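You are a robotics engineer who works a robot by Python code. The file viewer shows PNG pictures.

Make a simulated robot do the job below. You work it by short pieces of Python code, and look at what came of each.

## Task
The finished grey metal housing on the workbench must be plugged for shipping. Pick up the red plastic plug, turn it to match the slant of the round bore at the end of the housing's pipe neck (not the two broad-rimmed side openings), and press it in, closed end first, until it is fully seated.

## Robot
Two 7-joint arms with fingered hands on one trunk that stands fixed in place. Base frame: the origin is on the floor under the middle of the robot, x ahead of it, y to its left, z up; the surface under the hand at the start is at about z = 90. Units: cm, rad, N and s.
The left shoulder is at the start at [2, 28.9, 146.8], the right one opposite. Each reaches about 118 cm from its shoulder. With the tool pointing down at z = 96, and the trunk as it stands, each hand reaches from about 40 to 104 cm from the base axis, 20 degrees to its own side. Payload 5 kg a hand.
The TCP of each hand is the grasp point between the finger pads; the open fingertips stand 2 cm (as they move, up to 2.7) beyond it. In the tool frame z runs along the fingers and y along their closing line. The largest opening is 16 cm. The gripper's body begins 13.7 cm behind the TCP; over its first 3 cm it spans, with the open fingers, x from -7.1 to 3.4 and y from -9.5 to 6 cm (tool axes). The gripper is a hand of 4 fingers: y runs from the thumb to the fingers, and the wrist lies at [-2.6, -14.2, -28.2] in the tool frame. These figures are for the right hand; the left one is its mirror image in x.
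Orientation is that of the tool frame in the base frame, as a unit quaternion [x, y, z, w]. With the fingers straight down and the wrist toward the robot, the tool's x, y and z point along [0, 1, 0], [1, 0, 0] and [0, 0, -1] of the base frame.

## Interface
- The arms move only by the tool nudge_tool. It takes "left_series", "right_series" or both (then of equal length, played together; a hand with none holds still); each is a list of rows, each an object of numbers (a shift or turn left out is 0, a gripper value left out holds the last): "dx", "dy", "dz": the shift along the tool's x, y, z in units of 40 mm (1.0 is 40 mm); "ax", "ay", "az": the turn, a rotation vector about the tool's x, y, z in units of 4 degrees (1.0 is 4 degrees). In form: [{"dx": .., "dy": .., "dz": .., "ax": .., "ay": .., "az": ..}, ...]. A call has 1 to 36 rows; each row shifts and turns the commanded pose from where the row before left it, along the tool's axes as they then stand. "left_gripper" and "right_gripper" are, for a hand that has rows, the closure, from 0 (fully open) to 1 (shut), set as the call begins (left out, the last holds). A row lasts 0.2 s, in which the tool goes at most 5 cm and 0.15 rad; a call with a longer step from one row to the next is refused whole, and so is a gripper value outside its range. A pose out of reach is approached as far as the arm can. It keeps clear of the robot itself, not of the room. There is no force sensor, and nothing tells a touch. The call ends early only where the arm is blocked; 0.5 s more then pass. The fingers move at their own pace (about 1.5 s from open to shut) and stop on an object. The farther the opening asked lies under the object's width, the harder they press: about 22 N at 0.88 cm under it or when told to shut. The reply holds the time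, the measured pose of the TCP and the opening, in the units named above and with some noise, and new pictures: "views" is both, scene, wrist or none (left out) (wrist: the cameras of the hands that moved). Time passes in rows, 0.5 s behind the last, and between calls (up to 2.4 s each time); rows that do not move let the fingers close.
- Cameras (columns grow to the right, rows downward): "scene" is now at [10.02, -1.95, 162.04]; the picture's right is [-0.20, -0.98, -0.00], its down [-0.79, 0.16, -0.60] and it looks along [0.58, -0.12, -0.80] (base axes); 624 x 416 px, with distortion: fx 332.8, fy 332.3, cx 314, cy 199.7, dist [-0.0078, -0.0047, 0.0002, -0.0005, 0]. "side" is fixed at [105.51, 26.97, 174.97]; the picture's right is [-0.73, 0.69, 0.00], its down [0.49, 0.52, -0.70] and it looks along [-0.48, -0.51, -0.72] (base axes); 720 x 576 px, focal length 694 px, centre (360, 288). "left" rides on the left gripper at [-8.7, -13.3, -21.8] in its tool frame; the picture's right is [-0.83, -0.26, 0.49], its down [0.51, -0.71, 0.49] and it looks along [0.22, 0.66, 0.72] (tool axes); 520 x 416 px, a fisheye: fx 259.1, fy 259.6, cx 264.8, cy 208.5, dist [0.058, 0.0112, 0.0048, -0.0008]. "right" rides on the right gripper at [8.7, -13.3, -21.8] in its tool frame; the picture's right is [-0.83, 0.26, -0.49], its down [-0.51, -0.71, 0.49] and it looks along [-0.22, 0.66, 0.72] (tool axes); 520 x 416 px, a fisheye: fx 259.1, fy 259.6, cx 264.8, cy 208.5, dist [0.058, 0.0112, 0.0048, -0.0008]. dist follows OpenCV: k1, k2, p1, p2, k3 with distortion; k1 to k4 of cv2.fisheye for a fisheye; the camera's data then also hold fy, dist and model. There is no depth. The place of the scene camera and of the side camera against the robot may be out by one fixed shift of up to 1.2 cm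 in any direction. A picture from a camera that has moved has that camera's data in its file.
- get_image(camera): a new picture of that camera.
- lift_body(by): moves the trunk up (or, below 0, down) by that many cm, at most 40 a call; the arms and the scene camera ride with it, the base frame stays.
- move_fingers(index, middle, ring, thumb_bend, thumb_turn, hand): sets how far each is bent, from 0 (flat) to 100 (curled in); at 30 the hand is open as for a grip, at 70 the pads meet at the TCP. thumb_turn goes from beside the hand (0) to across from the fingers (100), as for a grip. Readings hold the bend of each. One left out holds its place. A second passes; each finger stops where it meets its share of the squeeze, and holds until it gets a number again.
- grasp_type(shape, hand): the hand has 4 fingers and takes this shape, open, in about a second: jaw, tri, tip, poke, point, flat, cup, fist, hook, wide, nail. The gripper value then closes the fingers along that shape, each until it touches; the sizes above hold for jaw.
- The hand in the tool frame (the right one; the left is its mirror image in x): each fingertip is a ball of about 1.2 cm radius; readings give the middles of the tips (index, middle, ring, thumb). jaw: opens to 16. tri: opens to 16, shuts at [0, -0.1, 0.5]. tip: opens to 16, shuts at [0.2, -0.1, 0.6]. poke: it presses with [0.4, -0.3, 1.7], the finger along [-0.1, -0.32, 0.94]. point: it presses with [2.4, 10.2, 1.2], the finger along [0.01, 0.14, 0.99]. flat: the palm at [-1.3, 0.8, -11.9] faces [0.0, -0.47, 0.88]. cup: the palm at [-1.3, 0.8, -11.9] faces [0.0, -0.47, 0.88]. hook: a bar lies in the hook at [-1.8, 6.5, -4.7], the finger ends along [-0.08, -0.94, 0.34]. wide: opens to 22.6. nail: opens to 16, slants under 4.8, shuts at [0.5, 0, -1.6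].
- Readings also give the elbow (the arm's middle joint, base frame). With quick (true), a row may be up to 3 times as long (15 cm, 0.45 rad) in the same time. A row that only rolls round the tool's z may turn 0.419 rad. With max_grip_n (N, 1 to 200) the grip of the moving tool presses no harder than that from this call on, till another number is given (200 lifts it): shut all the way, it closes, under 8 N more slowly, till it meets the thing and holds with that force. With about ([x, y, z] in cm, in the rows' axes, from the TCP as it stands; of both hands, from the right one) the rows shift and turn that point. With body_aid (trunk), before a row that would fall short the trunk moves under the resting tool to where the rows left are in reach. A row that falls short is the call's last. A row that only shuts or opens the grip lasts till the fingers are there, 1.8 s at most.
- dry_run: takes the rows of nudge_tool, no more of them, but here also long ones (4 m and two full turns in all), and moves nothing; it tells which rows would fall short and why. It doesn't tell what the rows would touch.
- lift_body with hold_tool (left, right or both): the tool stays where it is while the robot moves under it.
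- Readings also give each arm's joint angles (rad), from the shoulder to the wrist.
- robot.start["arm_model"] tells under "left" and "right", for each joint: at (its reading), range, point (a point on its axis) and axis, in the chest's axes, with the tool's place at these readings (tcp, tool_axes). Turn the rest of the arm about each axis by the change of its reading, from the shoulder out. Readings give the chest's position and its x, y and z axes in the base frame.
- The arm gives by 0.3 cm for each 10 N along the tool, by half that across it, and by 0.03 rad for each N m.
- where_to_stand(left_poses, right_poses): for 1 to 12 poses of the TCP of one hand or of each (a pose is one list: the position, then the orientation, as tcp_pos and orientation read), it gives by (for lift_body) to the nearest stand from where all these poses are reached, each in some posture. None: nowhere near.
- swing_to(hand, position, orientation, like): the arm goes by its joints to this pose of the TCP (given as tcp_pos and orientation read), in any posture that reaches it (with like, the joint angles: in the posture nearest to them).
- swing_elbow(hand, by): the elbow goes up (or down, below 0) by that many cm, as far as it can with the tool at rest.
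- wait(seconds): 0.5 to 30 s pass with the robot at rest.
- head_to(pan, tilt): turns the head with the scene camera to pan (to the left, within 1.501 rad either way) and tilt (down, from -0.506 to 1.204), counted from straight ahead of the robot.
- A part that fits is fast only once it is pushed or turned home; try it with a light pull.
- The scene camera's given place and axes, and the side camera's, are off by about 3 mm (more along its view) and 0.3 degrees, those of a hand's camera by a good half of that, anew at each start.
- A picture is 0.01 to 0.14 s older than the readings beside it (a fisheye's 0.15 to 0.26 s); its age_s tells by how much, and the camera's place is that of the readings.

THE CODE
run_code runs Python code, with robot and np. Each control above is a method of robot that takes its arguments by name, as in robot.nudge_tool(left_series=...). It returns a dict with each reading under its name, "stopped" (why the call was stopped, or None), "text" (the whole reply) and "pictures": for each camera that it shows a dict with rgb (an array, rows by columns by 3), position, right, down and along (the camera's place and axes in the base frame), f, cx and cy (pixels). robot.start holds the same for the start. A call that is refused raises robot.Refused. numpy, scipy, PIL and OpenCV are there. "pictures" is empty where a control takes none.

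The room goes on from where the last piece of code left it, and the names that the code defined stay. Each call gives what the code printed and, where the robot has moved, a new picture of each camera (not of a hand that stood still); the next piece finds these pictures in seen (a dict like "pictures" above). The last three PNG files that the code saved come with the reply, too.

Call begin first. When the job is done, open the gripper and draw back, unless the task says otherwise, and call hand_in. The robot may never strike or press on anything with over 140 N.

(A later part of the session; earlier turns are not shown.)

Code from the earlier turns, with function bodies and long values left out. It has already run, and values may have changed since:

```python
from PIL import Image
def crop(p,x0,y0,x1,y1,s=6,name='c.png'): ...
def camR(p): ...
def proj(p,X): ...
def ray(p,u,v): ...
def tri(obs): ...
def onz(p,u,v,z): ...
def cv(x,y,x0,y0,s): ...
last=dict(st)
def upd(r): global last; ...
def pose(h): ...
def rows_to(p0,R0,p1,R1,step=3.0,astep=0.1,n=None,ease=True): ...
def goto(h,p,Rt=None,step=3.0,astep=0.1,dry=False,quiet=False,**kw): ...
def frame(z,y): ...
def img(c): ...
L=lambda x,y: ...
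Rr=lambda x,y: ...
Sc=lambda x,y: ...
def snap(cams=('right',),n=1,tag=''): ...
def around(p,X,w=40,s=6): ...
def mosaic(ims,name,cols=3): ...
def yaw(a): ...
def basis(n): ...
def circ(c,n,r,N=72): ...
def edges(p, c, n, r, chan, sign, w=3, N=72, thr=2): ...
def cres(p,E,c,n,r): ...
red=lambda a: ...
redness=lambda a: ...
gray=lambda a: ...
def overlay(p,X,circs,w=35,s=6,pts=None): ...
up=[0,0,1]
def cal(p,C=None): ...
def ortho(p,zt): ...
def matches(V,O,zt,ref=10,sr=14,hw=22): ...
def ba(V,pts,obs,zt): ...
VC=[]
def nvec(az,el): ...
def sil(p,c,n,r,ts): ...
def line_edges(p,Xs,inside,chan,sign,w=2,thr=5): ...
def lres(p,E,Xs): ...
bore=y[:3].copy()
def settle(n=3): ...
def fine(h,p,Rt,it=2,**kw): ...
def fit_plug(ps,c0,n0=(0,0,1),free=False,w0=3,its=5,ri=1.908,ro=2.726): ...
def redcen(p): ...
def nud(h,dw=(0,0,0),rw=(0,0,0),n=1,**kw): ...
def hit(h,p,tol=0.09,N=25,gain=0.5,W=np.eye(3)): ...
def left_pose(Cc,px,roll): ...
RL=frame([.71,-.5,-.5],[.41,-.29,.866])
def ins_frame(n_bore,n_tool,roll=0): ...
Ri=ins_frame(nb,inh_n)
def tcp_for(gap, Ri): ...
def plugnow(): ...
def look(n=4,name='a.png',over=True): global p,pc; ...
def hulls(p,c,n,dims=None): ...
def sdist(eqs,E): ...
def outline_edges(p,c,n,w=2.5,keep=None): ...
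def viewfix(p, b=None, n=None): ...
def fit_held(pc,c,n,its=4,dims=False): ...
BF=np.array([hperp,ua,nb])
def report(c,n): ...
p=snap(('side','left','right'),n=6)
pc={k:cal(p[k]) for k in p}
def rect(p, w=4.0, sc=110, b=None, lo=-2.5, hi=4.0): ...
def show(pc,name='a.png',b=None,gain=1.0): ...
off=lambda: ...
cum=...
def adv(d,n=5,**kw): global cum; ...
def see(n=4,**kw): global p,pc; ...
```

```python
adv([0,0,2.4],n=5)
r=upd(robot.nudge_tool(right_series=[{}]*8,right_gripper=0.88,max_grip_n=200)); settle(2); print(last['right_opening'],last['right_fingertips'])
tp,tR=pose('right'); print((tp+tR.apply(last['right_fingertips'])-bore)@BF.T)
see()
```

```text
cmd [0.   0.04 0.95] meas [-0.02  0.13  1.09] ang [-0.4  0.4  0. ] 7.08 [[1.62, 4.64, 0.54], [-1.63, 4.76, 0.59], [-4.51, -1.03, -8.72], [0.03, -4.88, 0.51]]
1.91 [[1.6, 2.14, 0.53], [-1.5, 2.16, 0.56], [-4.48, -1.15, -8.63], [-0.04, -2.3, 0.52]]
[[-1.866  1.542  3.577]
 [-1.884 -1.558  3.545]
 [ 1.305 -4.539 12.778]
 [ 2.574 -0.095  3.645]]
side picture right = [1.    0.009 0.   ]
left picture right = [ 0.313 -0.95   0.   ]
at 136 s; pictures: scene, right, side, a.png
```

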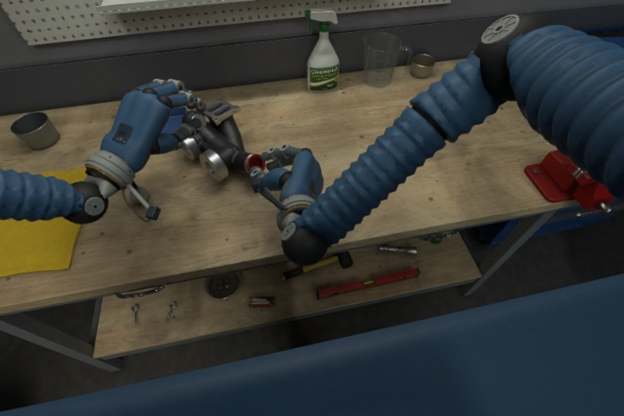

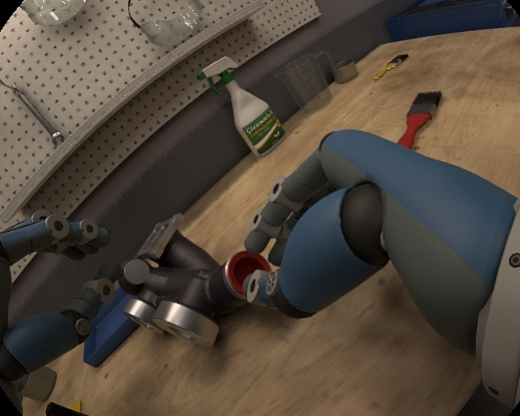

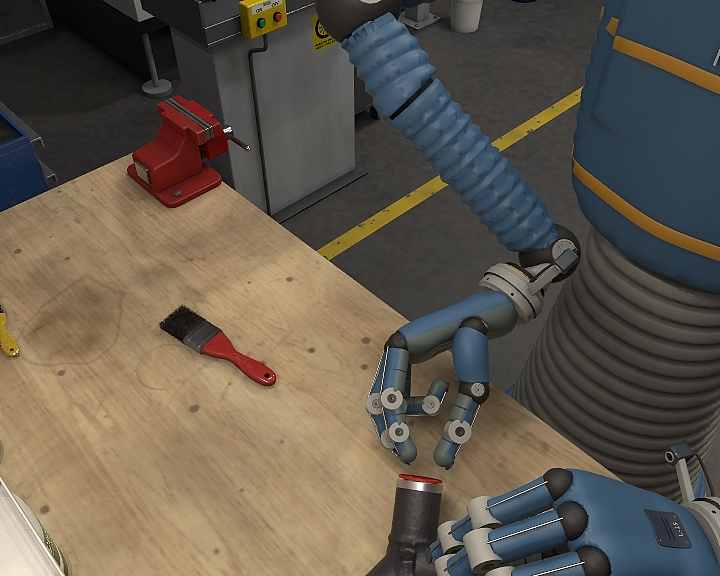

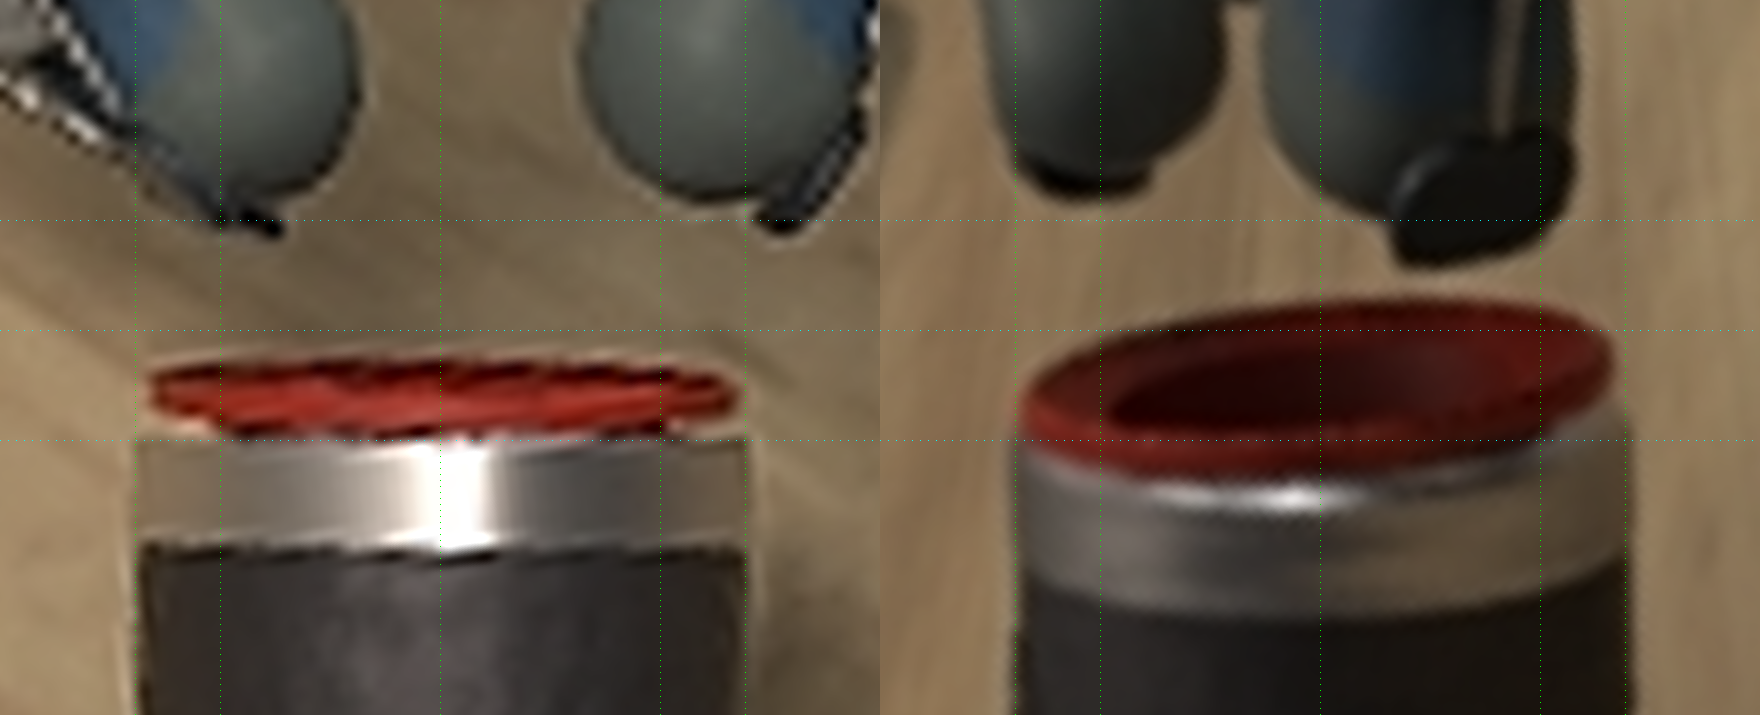

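```python
r=upd(robot.nudge_tool(right_series=[{}]*4,right_gripper=0.91))
adv([-.5,-.05,-.8],n=5)
adv([0,0,-.9],n=9); see()
```

```text
cmd [-0.5  -0.01  0.15] meas [-0.57 -0.17  0.01] ang [-0.4  0.4  0. ] 1.4 [[1.5, 2.03, 0.61], [-1.47, 1.92, 0.69], [-4.54, -1.01, -8.58], [0.01, -2.07, 0.51]]
cmd [-0.5  -0.01 -0.75] meas [-0.53  0.04 -0.36] ang [-0.4  0.4  0. ] 1.45 [[1.6, 1.86, 0.52], [-1.47, 1.92, 0.69], [-4.54, -1.01, -8.58], [0.01, -2.07, 0.51]]
side picture right = [1.    0.009 0.   ]
left picture right = [ 0.312 -0.95  -0.   ]
at 142 s; pictures: scene, right, side, a.png
```

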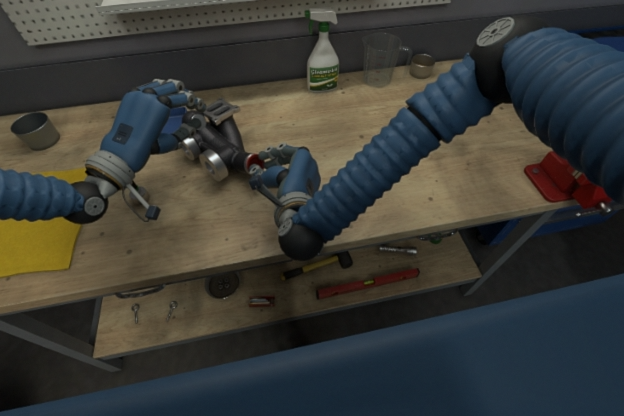

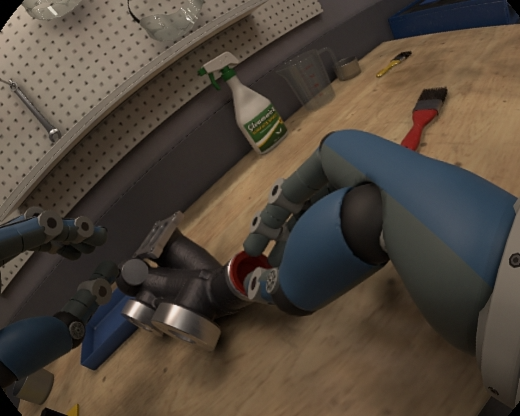

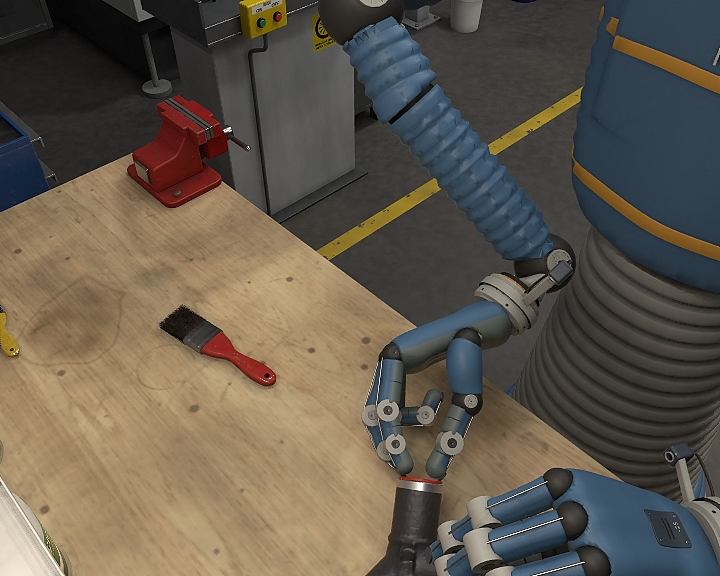

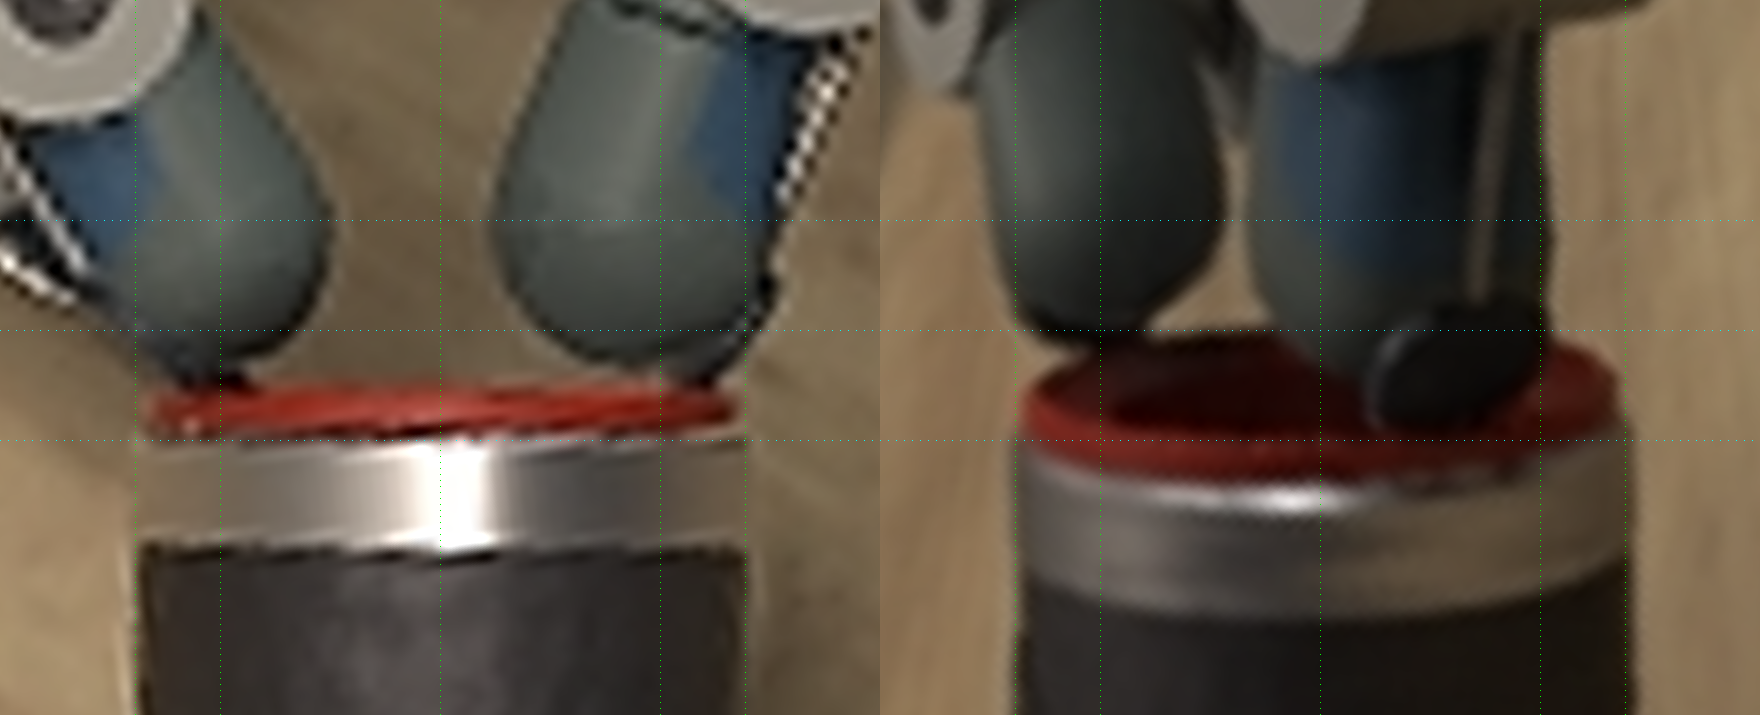

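```python
def prof(p):
    im,g,xs,ys=rect(p,sc=50,lo=-1.5,hi=1.2); a=im.astype(float); out=[]
    for x0,x1 in((-1.2,-.6),(.8,1.4)):
        m=(xs>x0)&(xs<x1); r=redness(a[:,m]).mean(1); gr=gray(a[:,m]).mean(1)
        gy_=np.gradient(r); top=ys[np.argmax(gy_)]; bot=ys[np.argmin(gy_)]
        k=(ys<-.6); band=ys[k][np.argmin(np.gradient(gr)[k])]
        out.append((round(top,2),round(bot,2),round(band,2)))
    return np.array(out).tolist()
print(prof(pc['side'])); ims=[]
for i in range(3):
    adv([0,0,-.25],n=4)
    q=cal(snap(('side',),n=4)['side']); pr=prof(q); print(pr)
    ims.append(rect(q,lo=-1.5,hi=1.5)[0])
    if pr[0][2]<-1.15: break
mosaic(ims,'b.png',1); see()
```

```text
[[0.46, -0.0, -0.98], [0.46, 0.08, -0.98]]
cmd [-0.5  -0.01 -1.  ] meas [-0.45 -0.07 -0.54] ang [-0.4  0.3  0.1] 1.43 [[1.6, 1.86, 0.52], [-1.66, 1.91, 0.57], [-4.54, -1.01, -8.58], [0.01, -2.07, 0.51]]
[[0.46, -0.0, -0.98], [0.46, 0.08, -0.98]]
cmd [-0.5  -0.01 -1.25] meas [-0.55 -0.1  -0.65] ang [-0.3  0.6 -0.1] 1.78 [[1.52, 2.11, 0.6], [-1.46, 1.88, 0.51], [-4.54, -1.04, -8.9], [0.04, -2.0, 0.4]]
[[0.44, -0.02, -0.98], [0.42, 0.08, -0.98]]
cmd [-0.5  -0.01 -1.5 ] meas [-0.7  -0.09 -0.87] ang [-0.8  0.2  0.3] 1.52 [[1.62, 1.95, 0.76], [-1.61, 1.61, 0.46], [-4.48, -1.1, -8.65], [-0.05, -1.88, 0.4]]
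[[0.44, -0.02, -0.98], [0.36, 0.08, -0.98]]
side picture right = [1.    0.009 0.   ]
left picture right = [ 0.315 -0.949  0.   ]
at 147 s; pictures: scene, right, side, b.png, a.png
```

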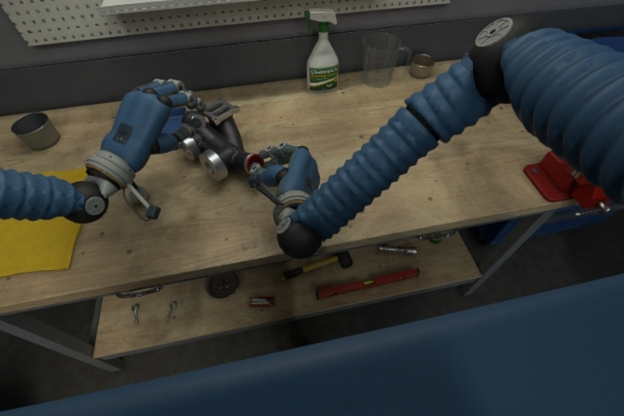

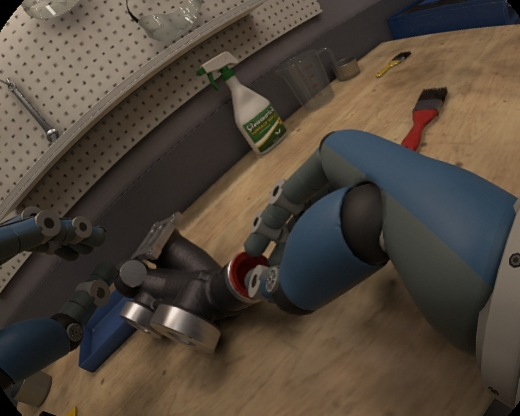

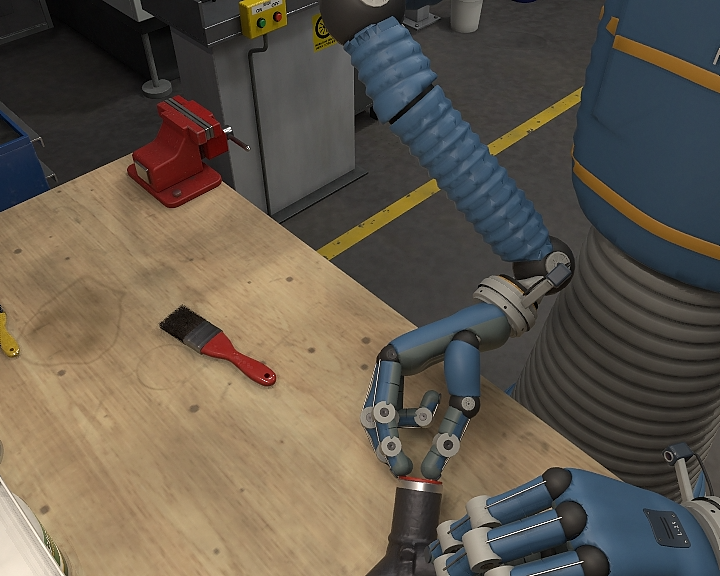

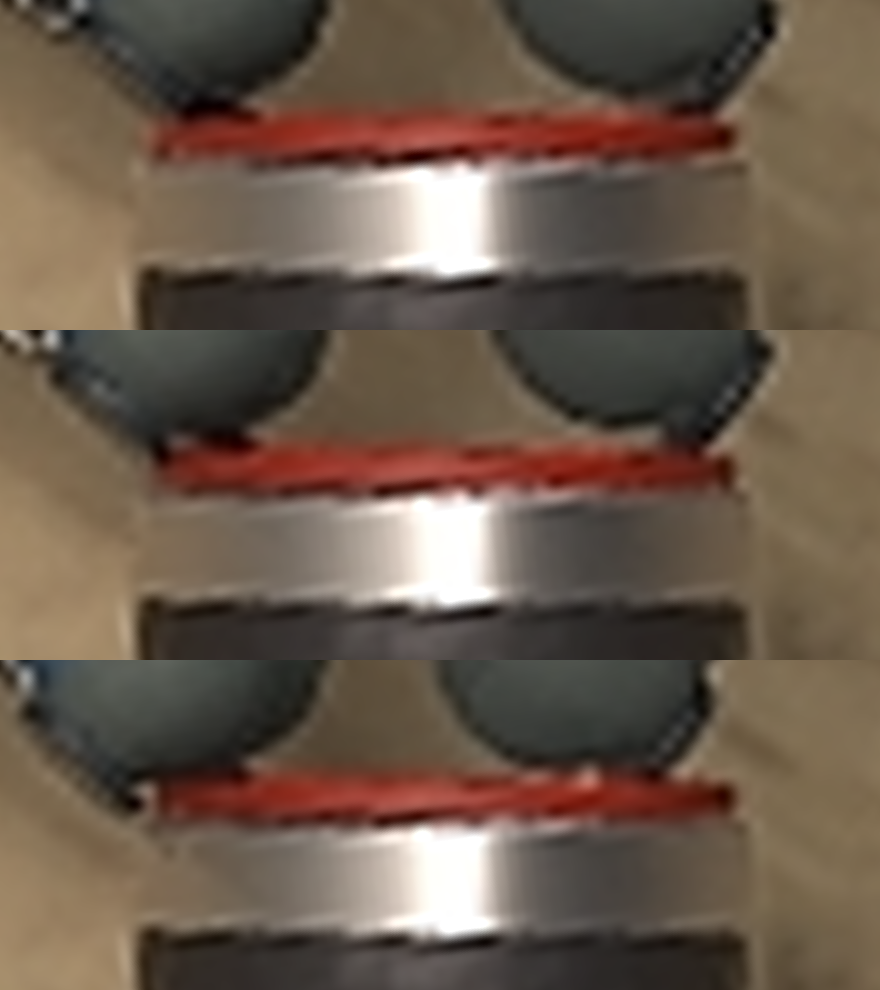

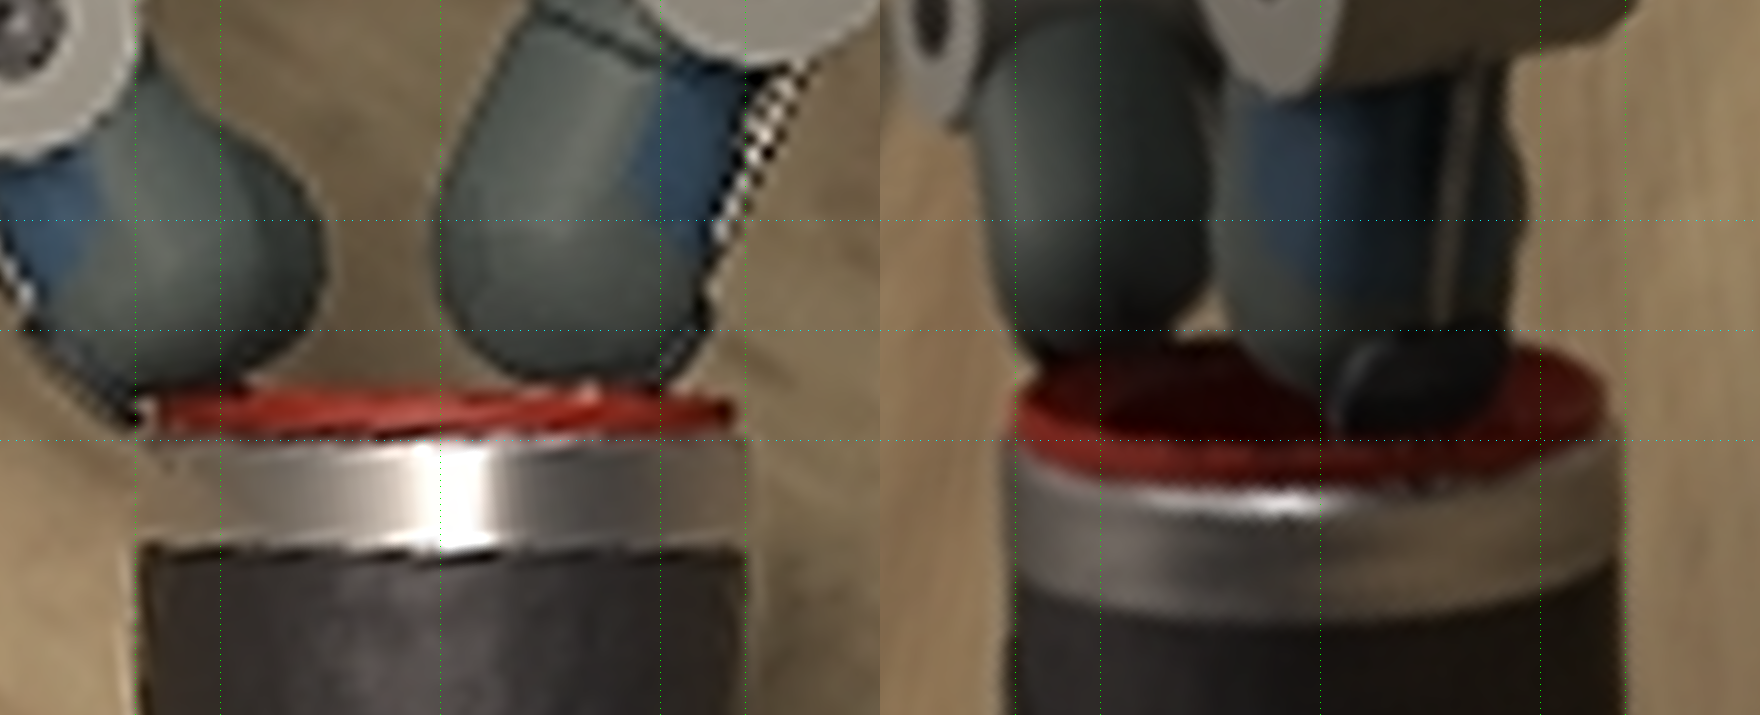

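```python
adv([0,0,3.5],n=7)
see(n=8); print(prof(pc['side']))
Image.fromarray(around(pc['side'],bore,28,20)[0]).save('b.png')
Image.fromarray(around(pc['left'],bore,40,14)[0]).save('c.png')
```

```text
cmd [-0.5  -0.01  2.  ] meas [-0.55 -0.15  2.05] ang [-0.4  0.5  0.2] 1.35 [[1.67, 1.92, 0.73], [-1.5, 2.0, 0.76], [-4.48, -1.1, -8.65], [-0.04, -2.06, 0.47]]
side picture right = [1.    0.009 0.   ]
left picture right = [ 0.315 -0.949 -0.   ]
[[0.34, -0.08, -1.06], [0.34, -0.0, -1.06]]
at 150 s; pictures: scene, right, side, a.png, b.png, c.png
```

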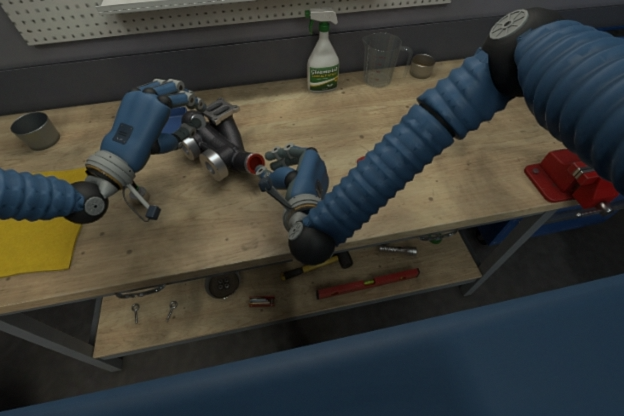

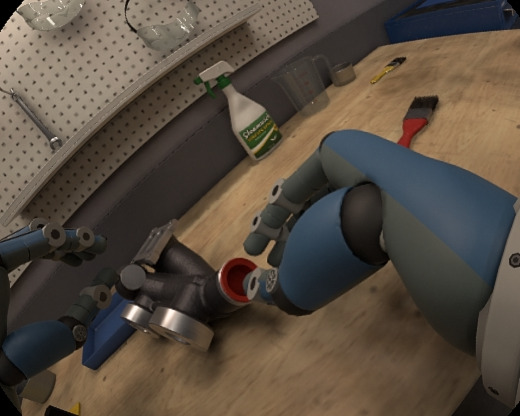

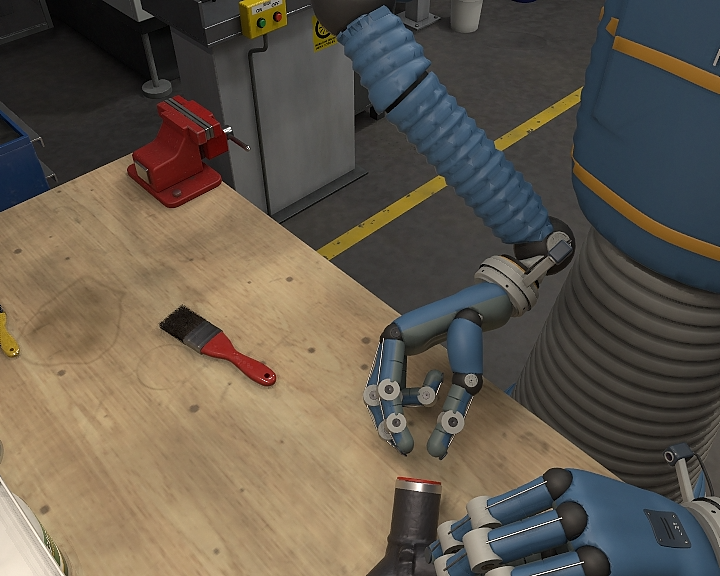

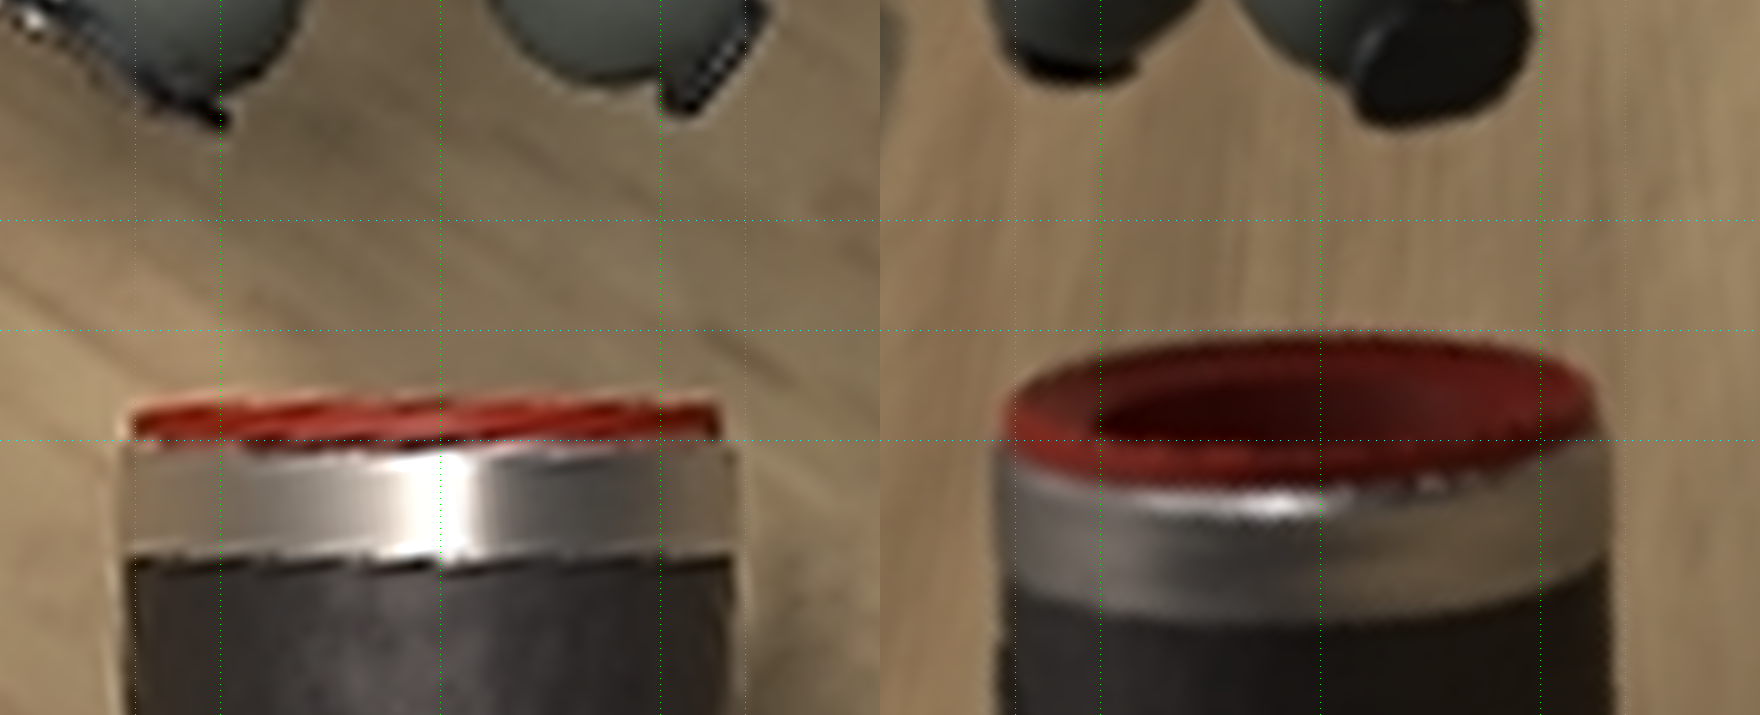

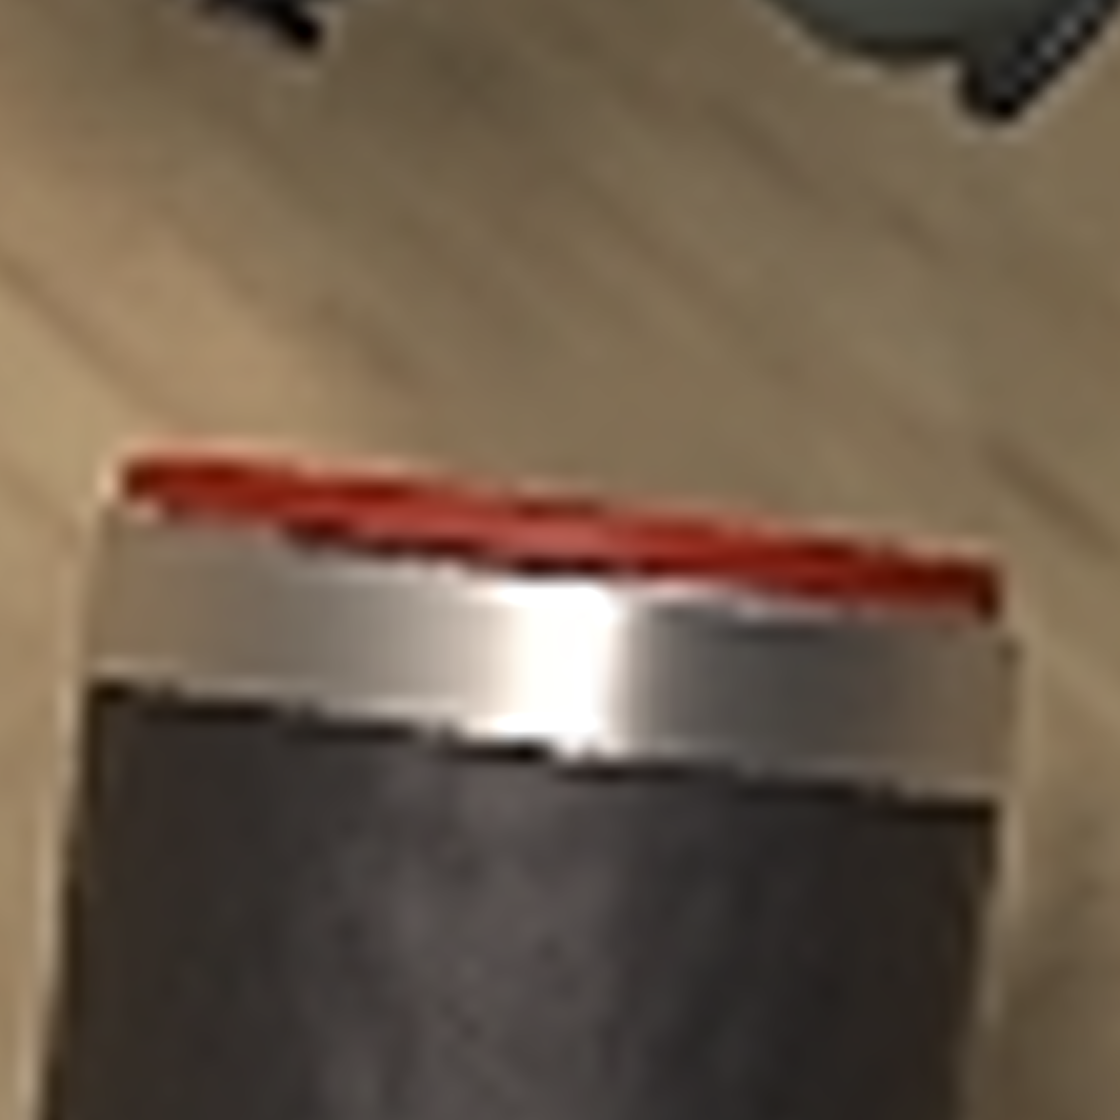

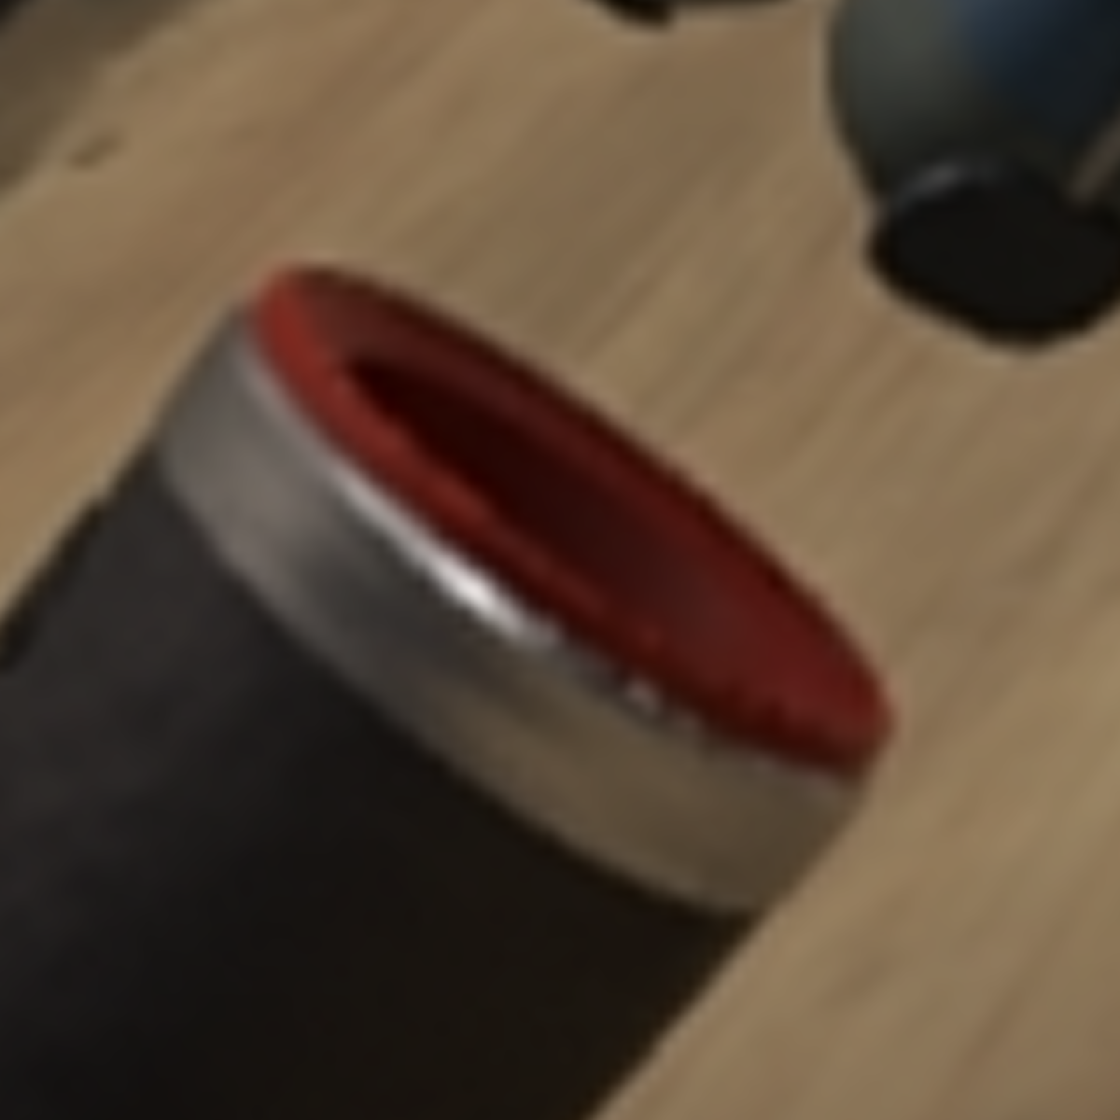

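```python
ps=[VC[12],VC[13],VC[11],VC[5],VC[6],pc['left'],pc['right']]
b0,_=tri([(VC[12],*cv(200,448,270,140,5)),(VC[13],*cv(300,160,20,60,6))]); print(b0)
mosaic([overlay(q,b0,[circ(b0,up,2.2,24)],w=45,s=4) for q in ps],'a.png',4)
RS=yaw(-65)
print(robot.where_to_stand(left_poses=[[88,15.4,102,*RS.as_quat()]])['text'])
goto('left',[86,17,112],RS,dry=True)
```

```text
[ 88.43   15.143 100.351]
by: None
every row is in reach
left fingertips at the last pose, as now bent (base frame): [[86.0, 14.9, 111.5], [88.6, 16.2, 111.5], [91.3, 17.3, 112.1], [85.1, 19.2, 111.7]]
at 150 s; pictures: scene, side, a.png
```

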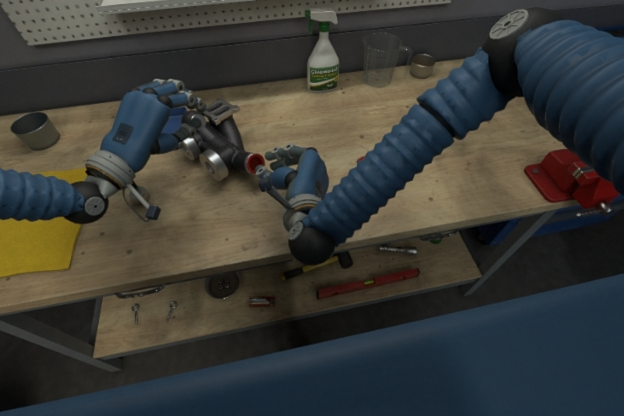

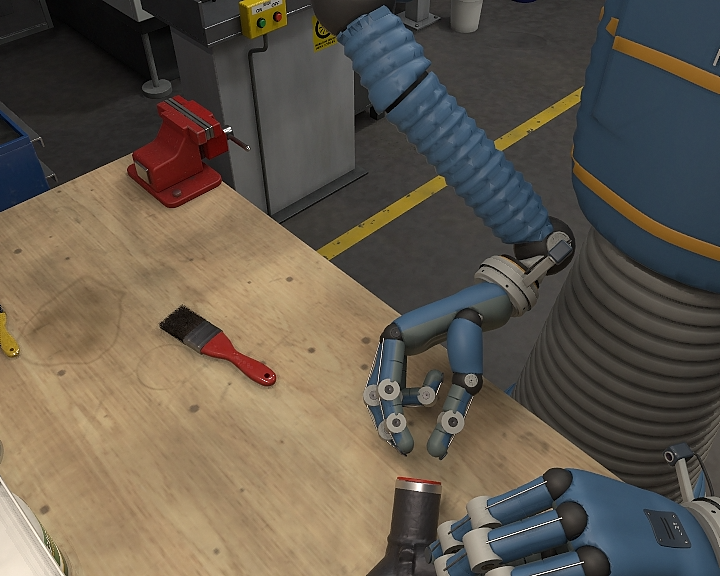

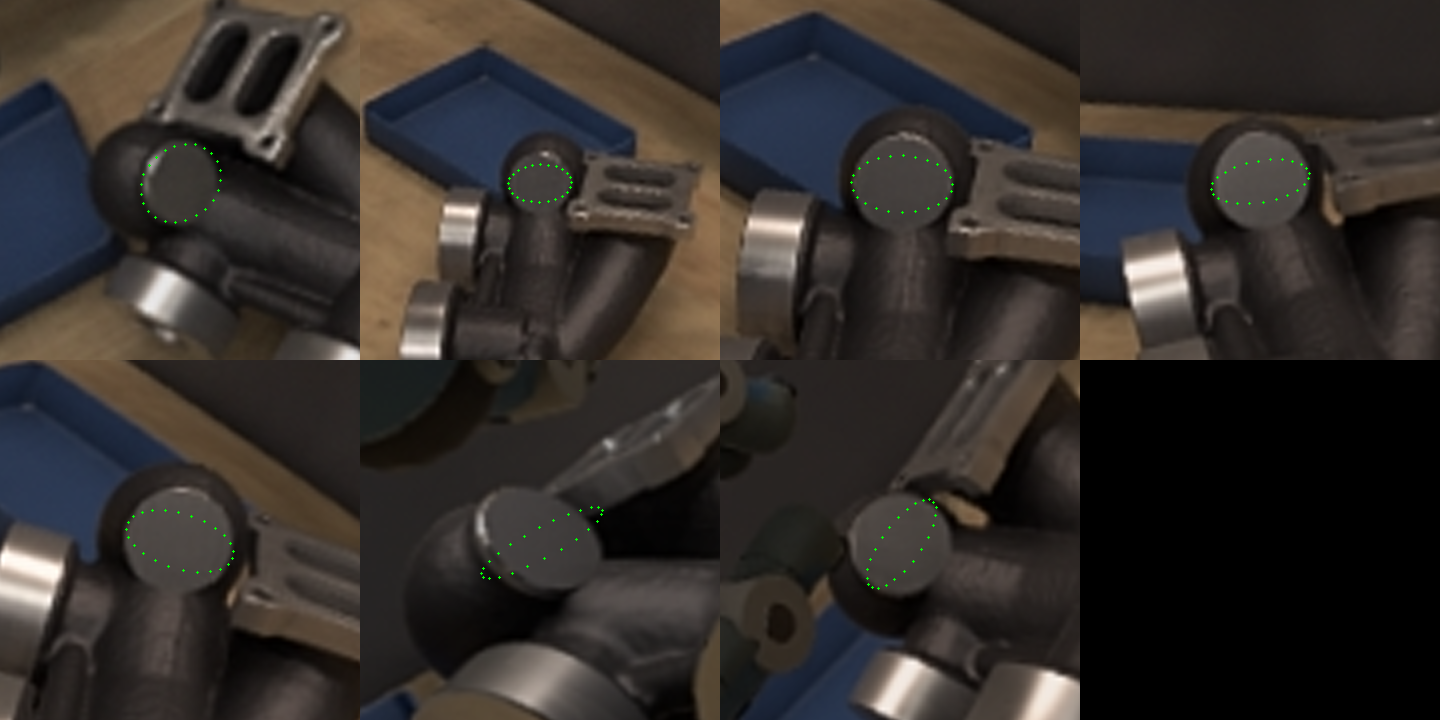

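```python
L2=lambda x,y:(VC[12],*cv(x,y,270,140,5)); R2=lambda x,y:(VC[13],*cv(x,y,20,60,6))
F=np.array([tri(o)[0] for o in([L2(309,398),R2(360,208)],[L2(386,254),R2(515,215)],[L2(250,223),R2(528,138)],[L2(172,356),R2(378,123)])]); print(F,F.mean(0))
adv([0,0,6],n=5)
upd(robot.grasp_type(shape='poke',hand='right')); print(last['right_fingertips'])
RS=yaw(-45)
goto('left',[82,15,114],RL)
goto('left',[86,14,112],RS)
upd(robot.grasp_type(shape='tri',hand='left')); upd(robot.nudge_tool(left_series=[{}]*8,left_gripper=0.97)); print(last['left_fingertips'])
goto('left',[91.5,9.3,101.5],RS,dry=True)
goto('left',[91.5,9.3,106],RS,step=1.5); settle(1)
p=snap(('side','left','right'),n=3); pc={k:cal(p[k]) for k in p}
mosaic([overlay(pc[k],F.mean(0),[F],w=60,s=6) for k in('left','right')],'a.png')
```

```text
[[ 87.542  10.27  100.724]
 [ 91.531   4.508 101.133]
 [ 97.328   8.652 100.425]
 [ 93.02   14.491 100.509]] [ 92.355   9.48  100.698]
cmd [-0.5  -0.01  8.  ] meas [-0.71  0.07  8.15] ang [-0.4  0.4  0. ] 1.35 [[1.67, 1.92, 0.73], [-1.5, 2.0, 0.76], [-4.48, -1.1, -8.65], [-0.04, -2.06, 0.47]]
[[0.38, 0.83, 0.67], [-1.59, -0.51, -6.6], [-4.51, -1.2, -7.92], [1.81, -0.4, -5.67]]
left at [ 82.22  15.12 113.9 ] err [ 0.22  0.12 -0.1 ] ang [ 0.283 -0.019  0.108] open 1.67
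left at [ 86.05  14.03 112.13] err [0.05 0.03 0.13] ang [-0.062 -0.15   0.184] open 1.67
[[-1.45, 1.4, 0.76], [1.66, 1.35, 0.62], [4.45, -1.13, -8.73], [0.05, -1.69, 0.4]]
every row is in reach
left fingertips at the last pose, as now bent (base frame): [[91.4, 7.2, 100.7], [93.6, 9.4, 100.8], [93.8, 13.3, 110.1], [90.2, 10.5, 100.9]]
left at [ 91.4    9.19 105.9 ] err [-0.1  -0.11 -0.1 ] ang [-0.274 -0.237 -0.178] open 0.44
at 165 s; pictures: scene, right, left, side, a.png
```

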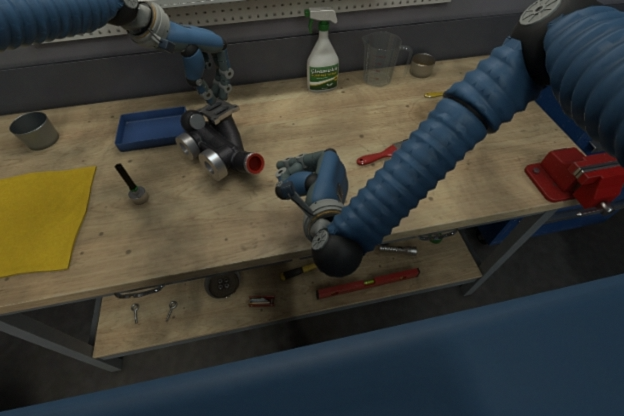

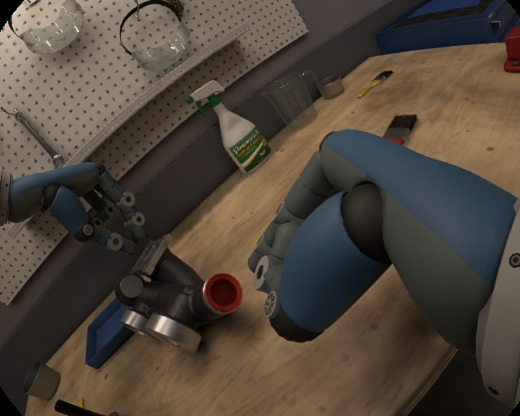

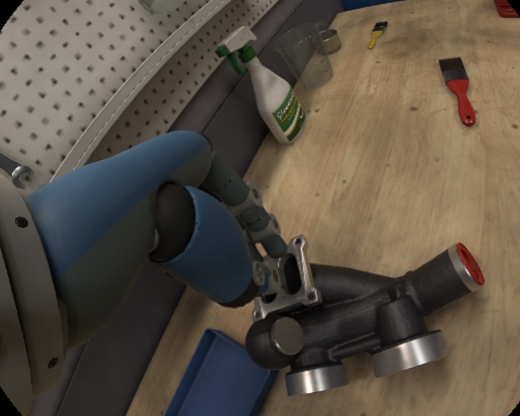

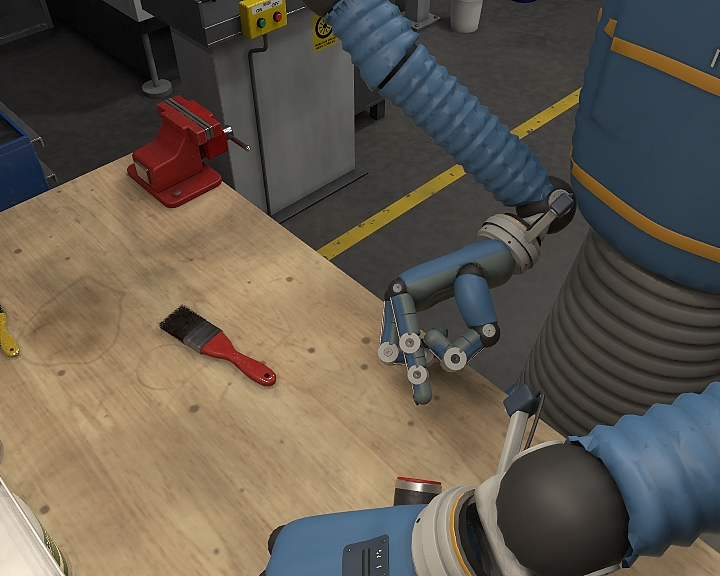

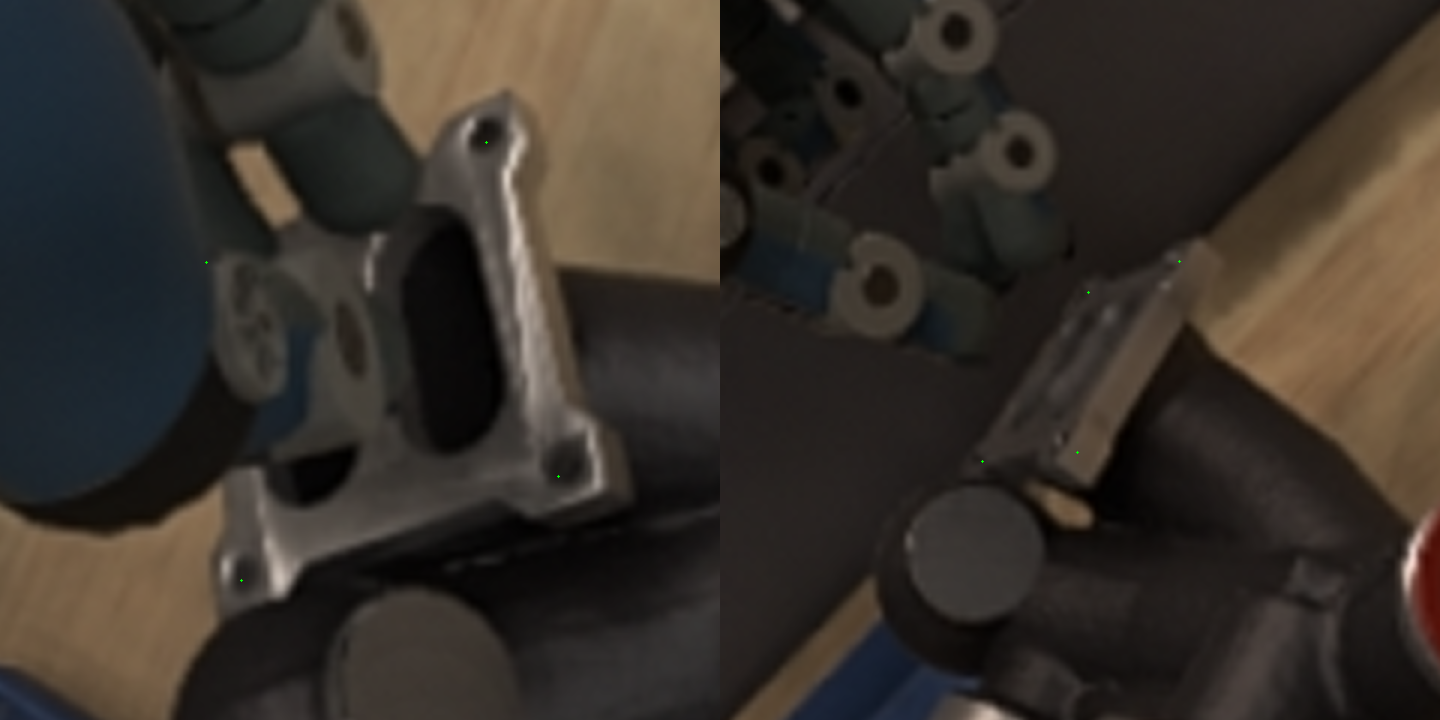

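```python
RS=yaw(-54)
goto('left',[92.2,9.5,104],RS,step=1); settle(1)
z0=pose('left')[0][2]; czl=0
for dz in(-.8,-.5,-.4,-.4):
    nud('left',[0,0,dz],n=4); settle(1); czl+=dz
    q=cal(snap(('side',),n=2)['side'])
    print(round(z0+czl,2),pose('left')[0],last['left_fingertips'],prof(q))
see(); 
mosaic([around(pc[k],F.mean(0),60,6)[0] for k in('left','right')],'b.png')
```

```text
left at [ 92.08   9.58 104.06] err [-0.12  0.08  0.06] ang [ 0.324 -0.256 -0.109] open 0.44
103.42 [ 92.2    9.64 103.39] [[-1.45, 1.4, 0.76], [1.66, 1.35, 0.62], [4.45, -1.13, -8.73], [0.05, -1.69, 0.4]] [[0.34, -0.06, -1.06], [0.34, -0.0, -1.06]]
102.92 [ 92.13   9.55 103.07] [[-1.45, 1.4, 0.76], [1.66, 1.35, 0.62], [4.45, -1.13, -8.73], [-0.03, -1.53, 0.51]] [[0.34, -0.06, -1.06], [0.34, -0.0, -1.06]]
102.52 [ 92.26   9.69 103.  ] [[-1.45, 1.4, 0.76], [1.66, 1.35, 0.62], [4.45, -1.13, -8.73], [-0.03, -1.58, 0.53]] [[0.34, -0.06, -1.06], [0.34, -0.0, -1.06]]
102.12 [ 92.25   9.68 102.95] [[-1.45, 1.4, 0.76], [1.66, 1.35, 0.62], [4.45, -1.13, -8.73], [-0.01, -1.6, 0.38]] [[0.34, -0.06, -1.06], [0.34, -0.0, -1.06]]
side picture right = [1.    0.009 0.   ]
left picture right = [ 0.974 -0.227  0.   ]
at 175 s; pictures: scene, left, side, a.png, b.png
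```

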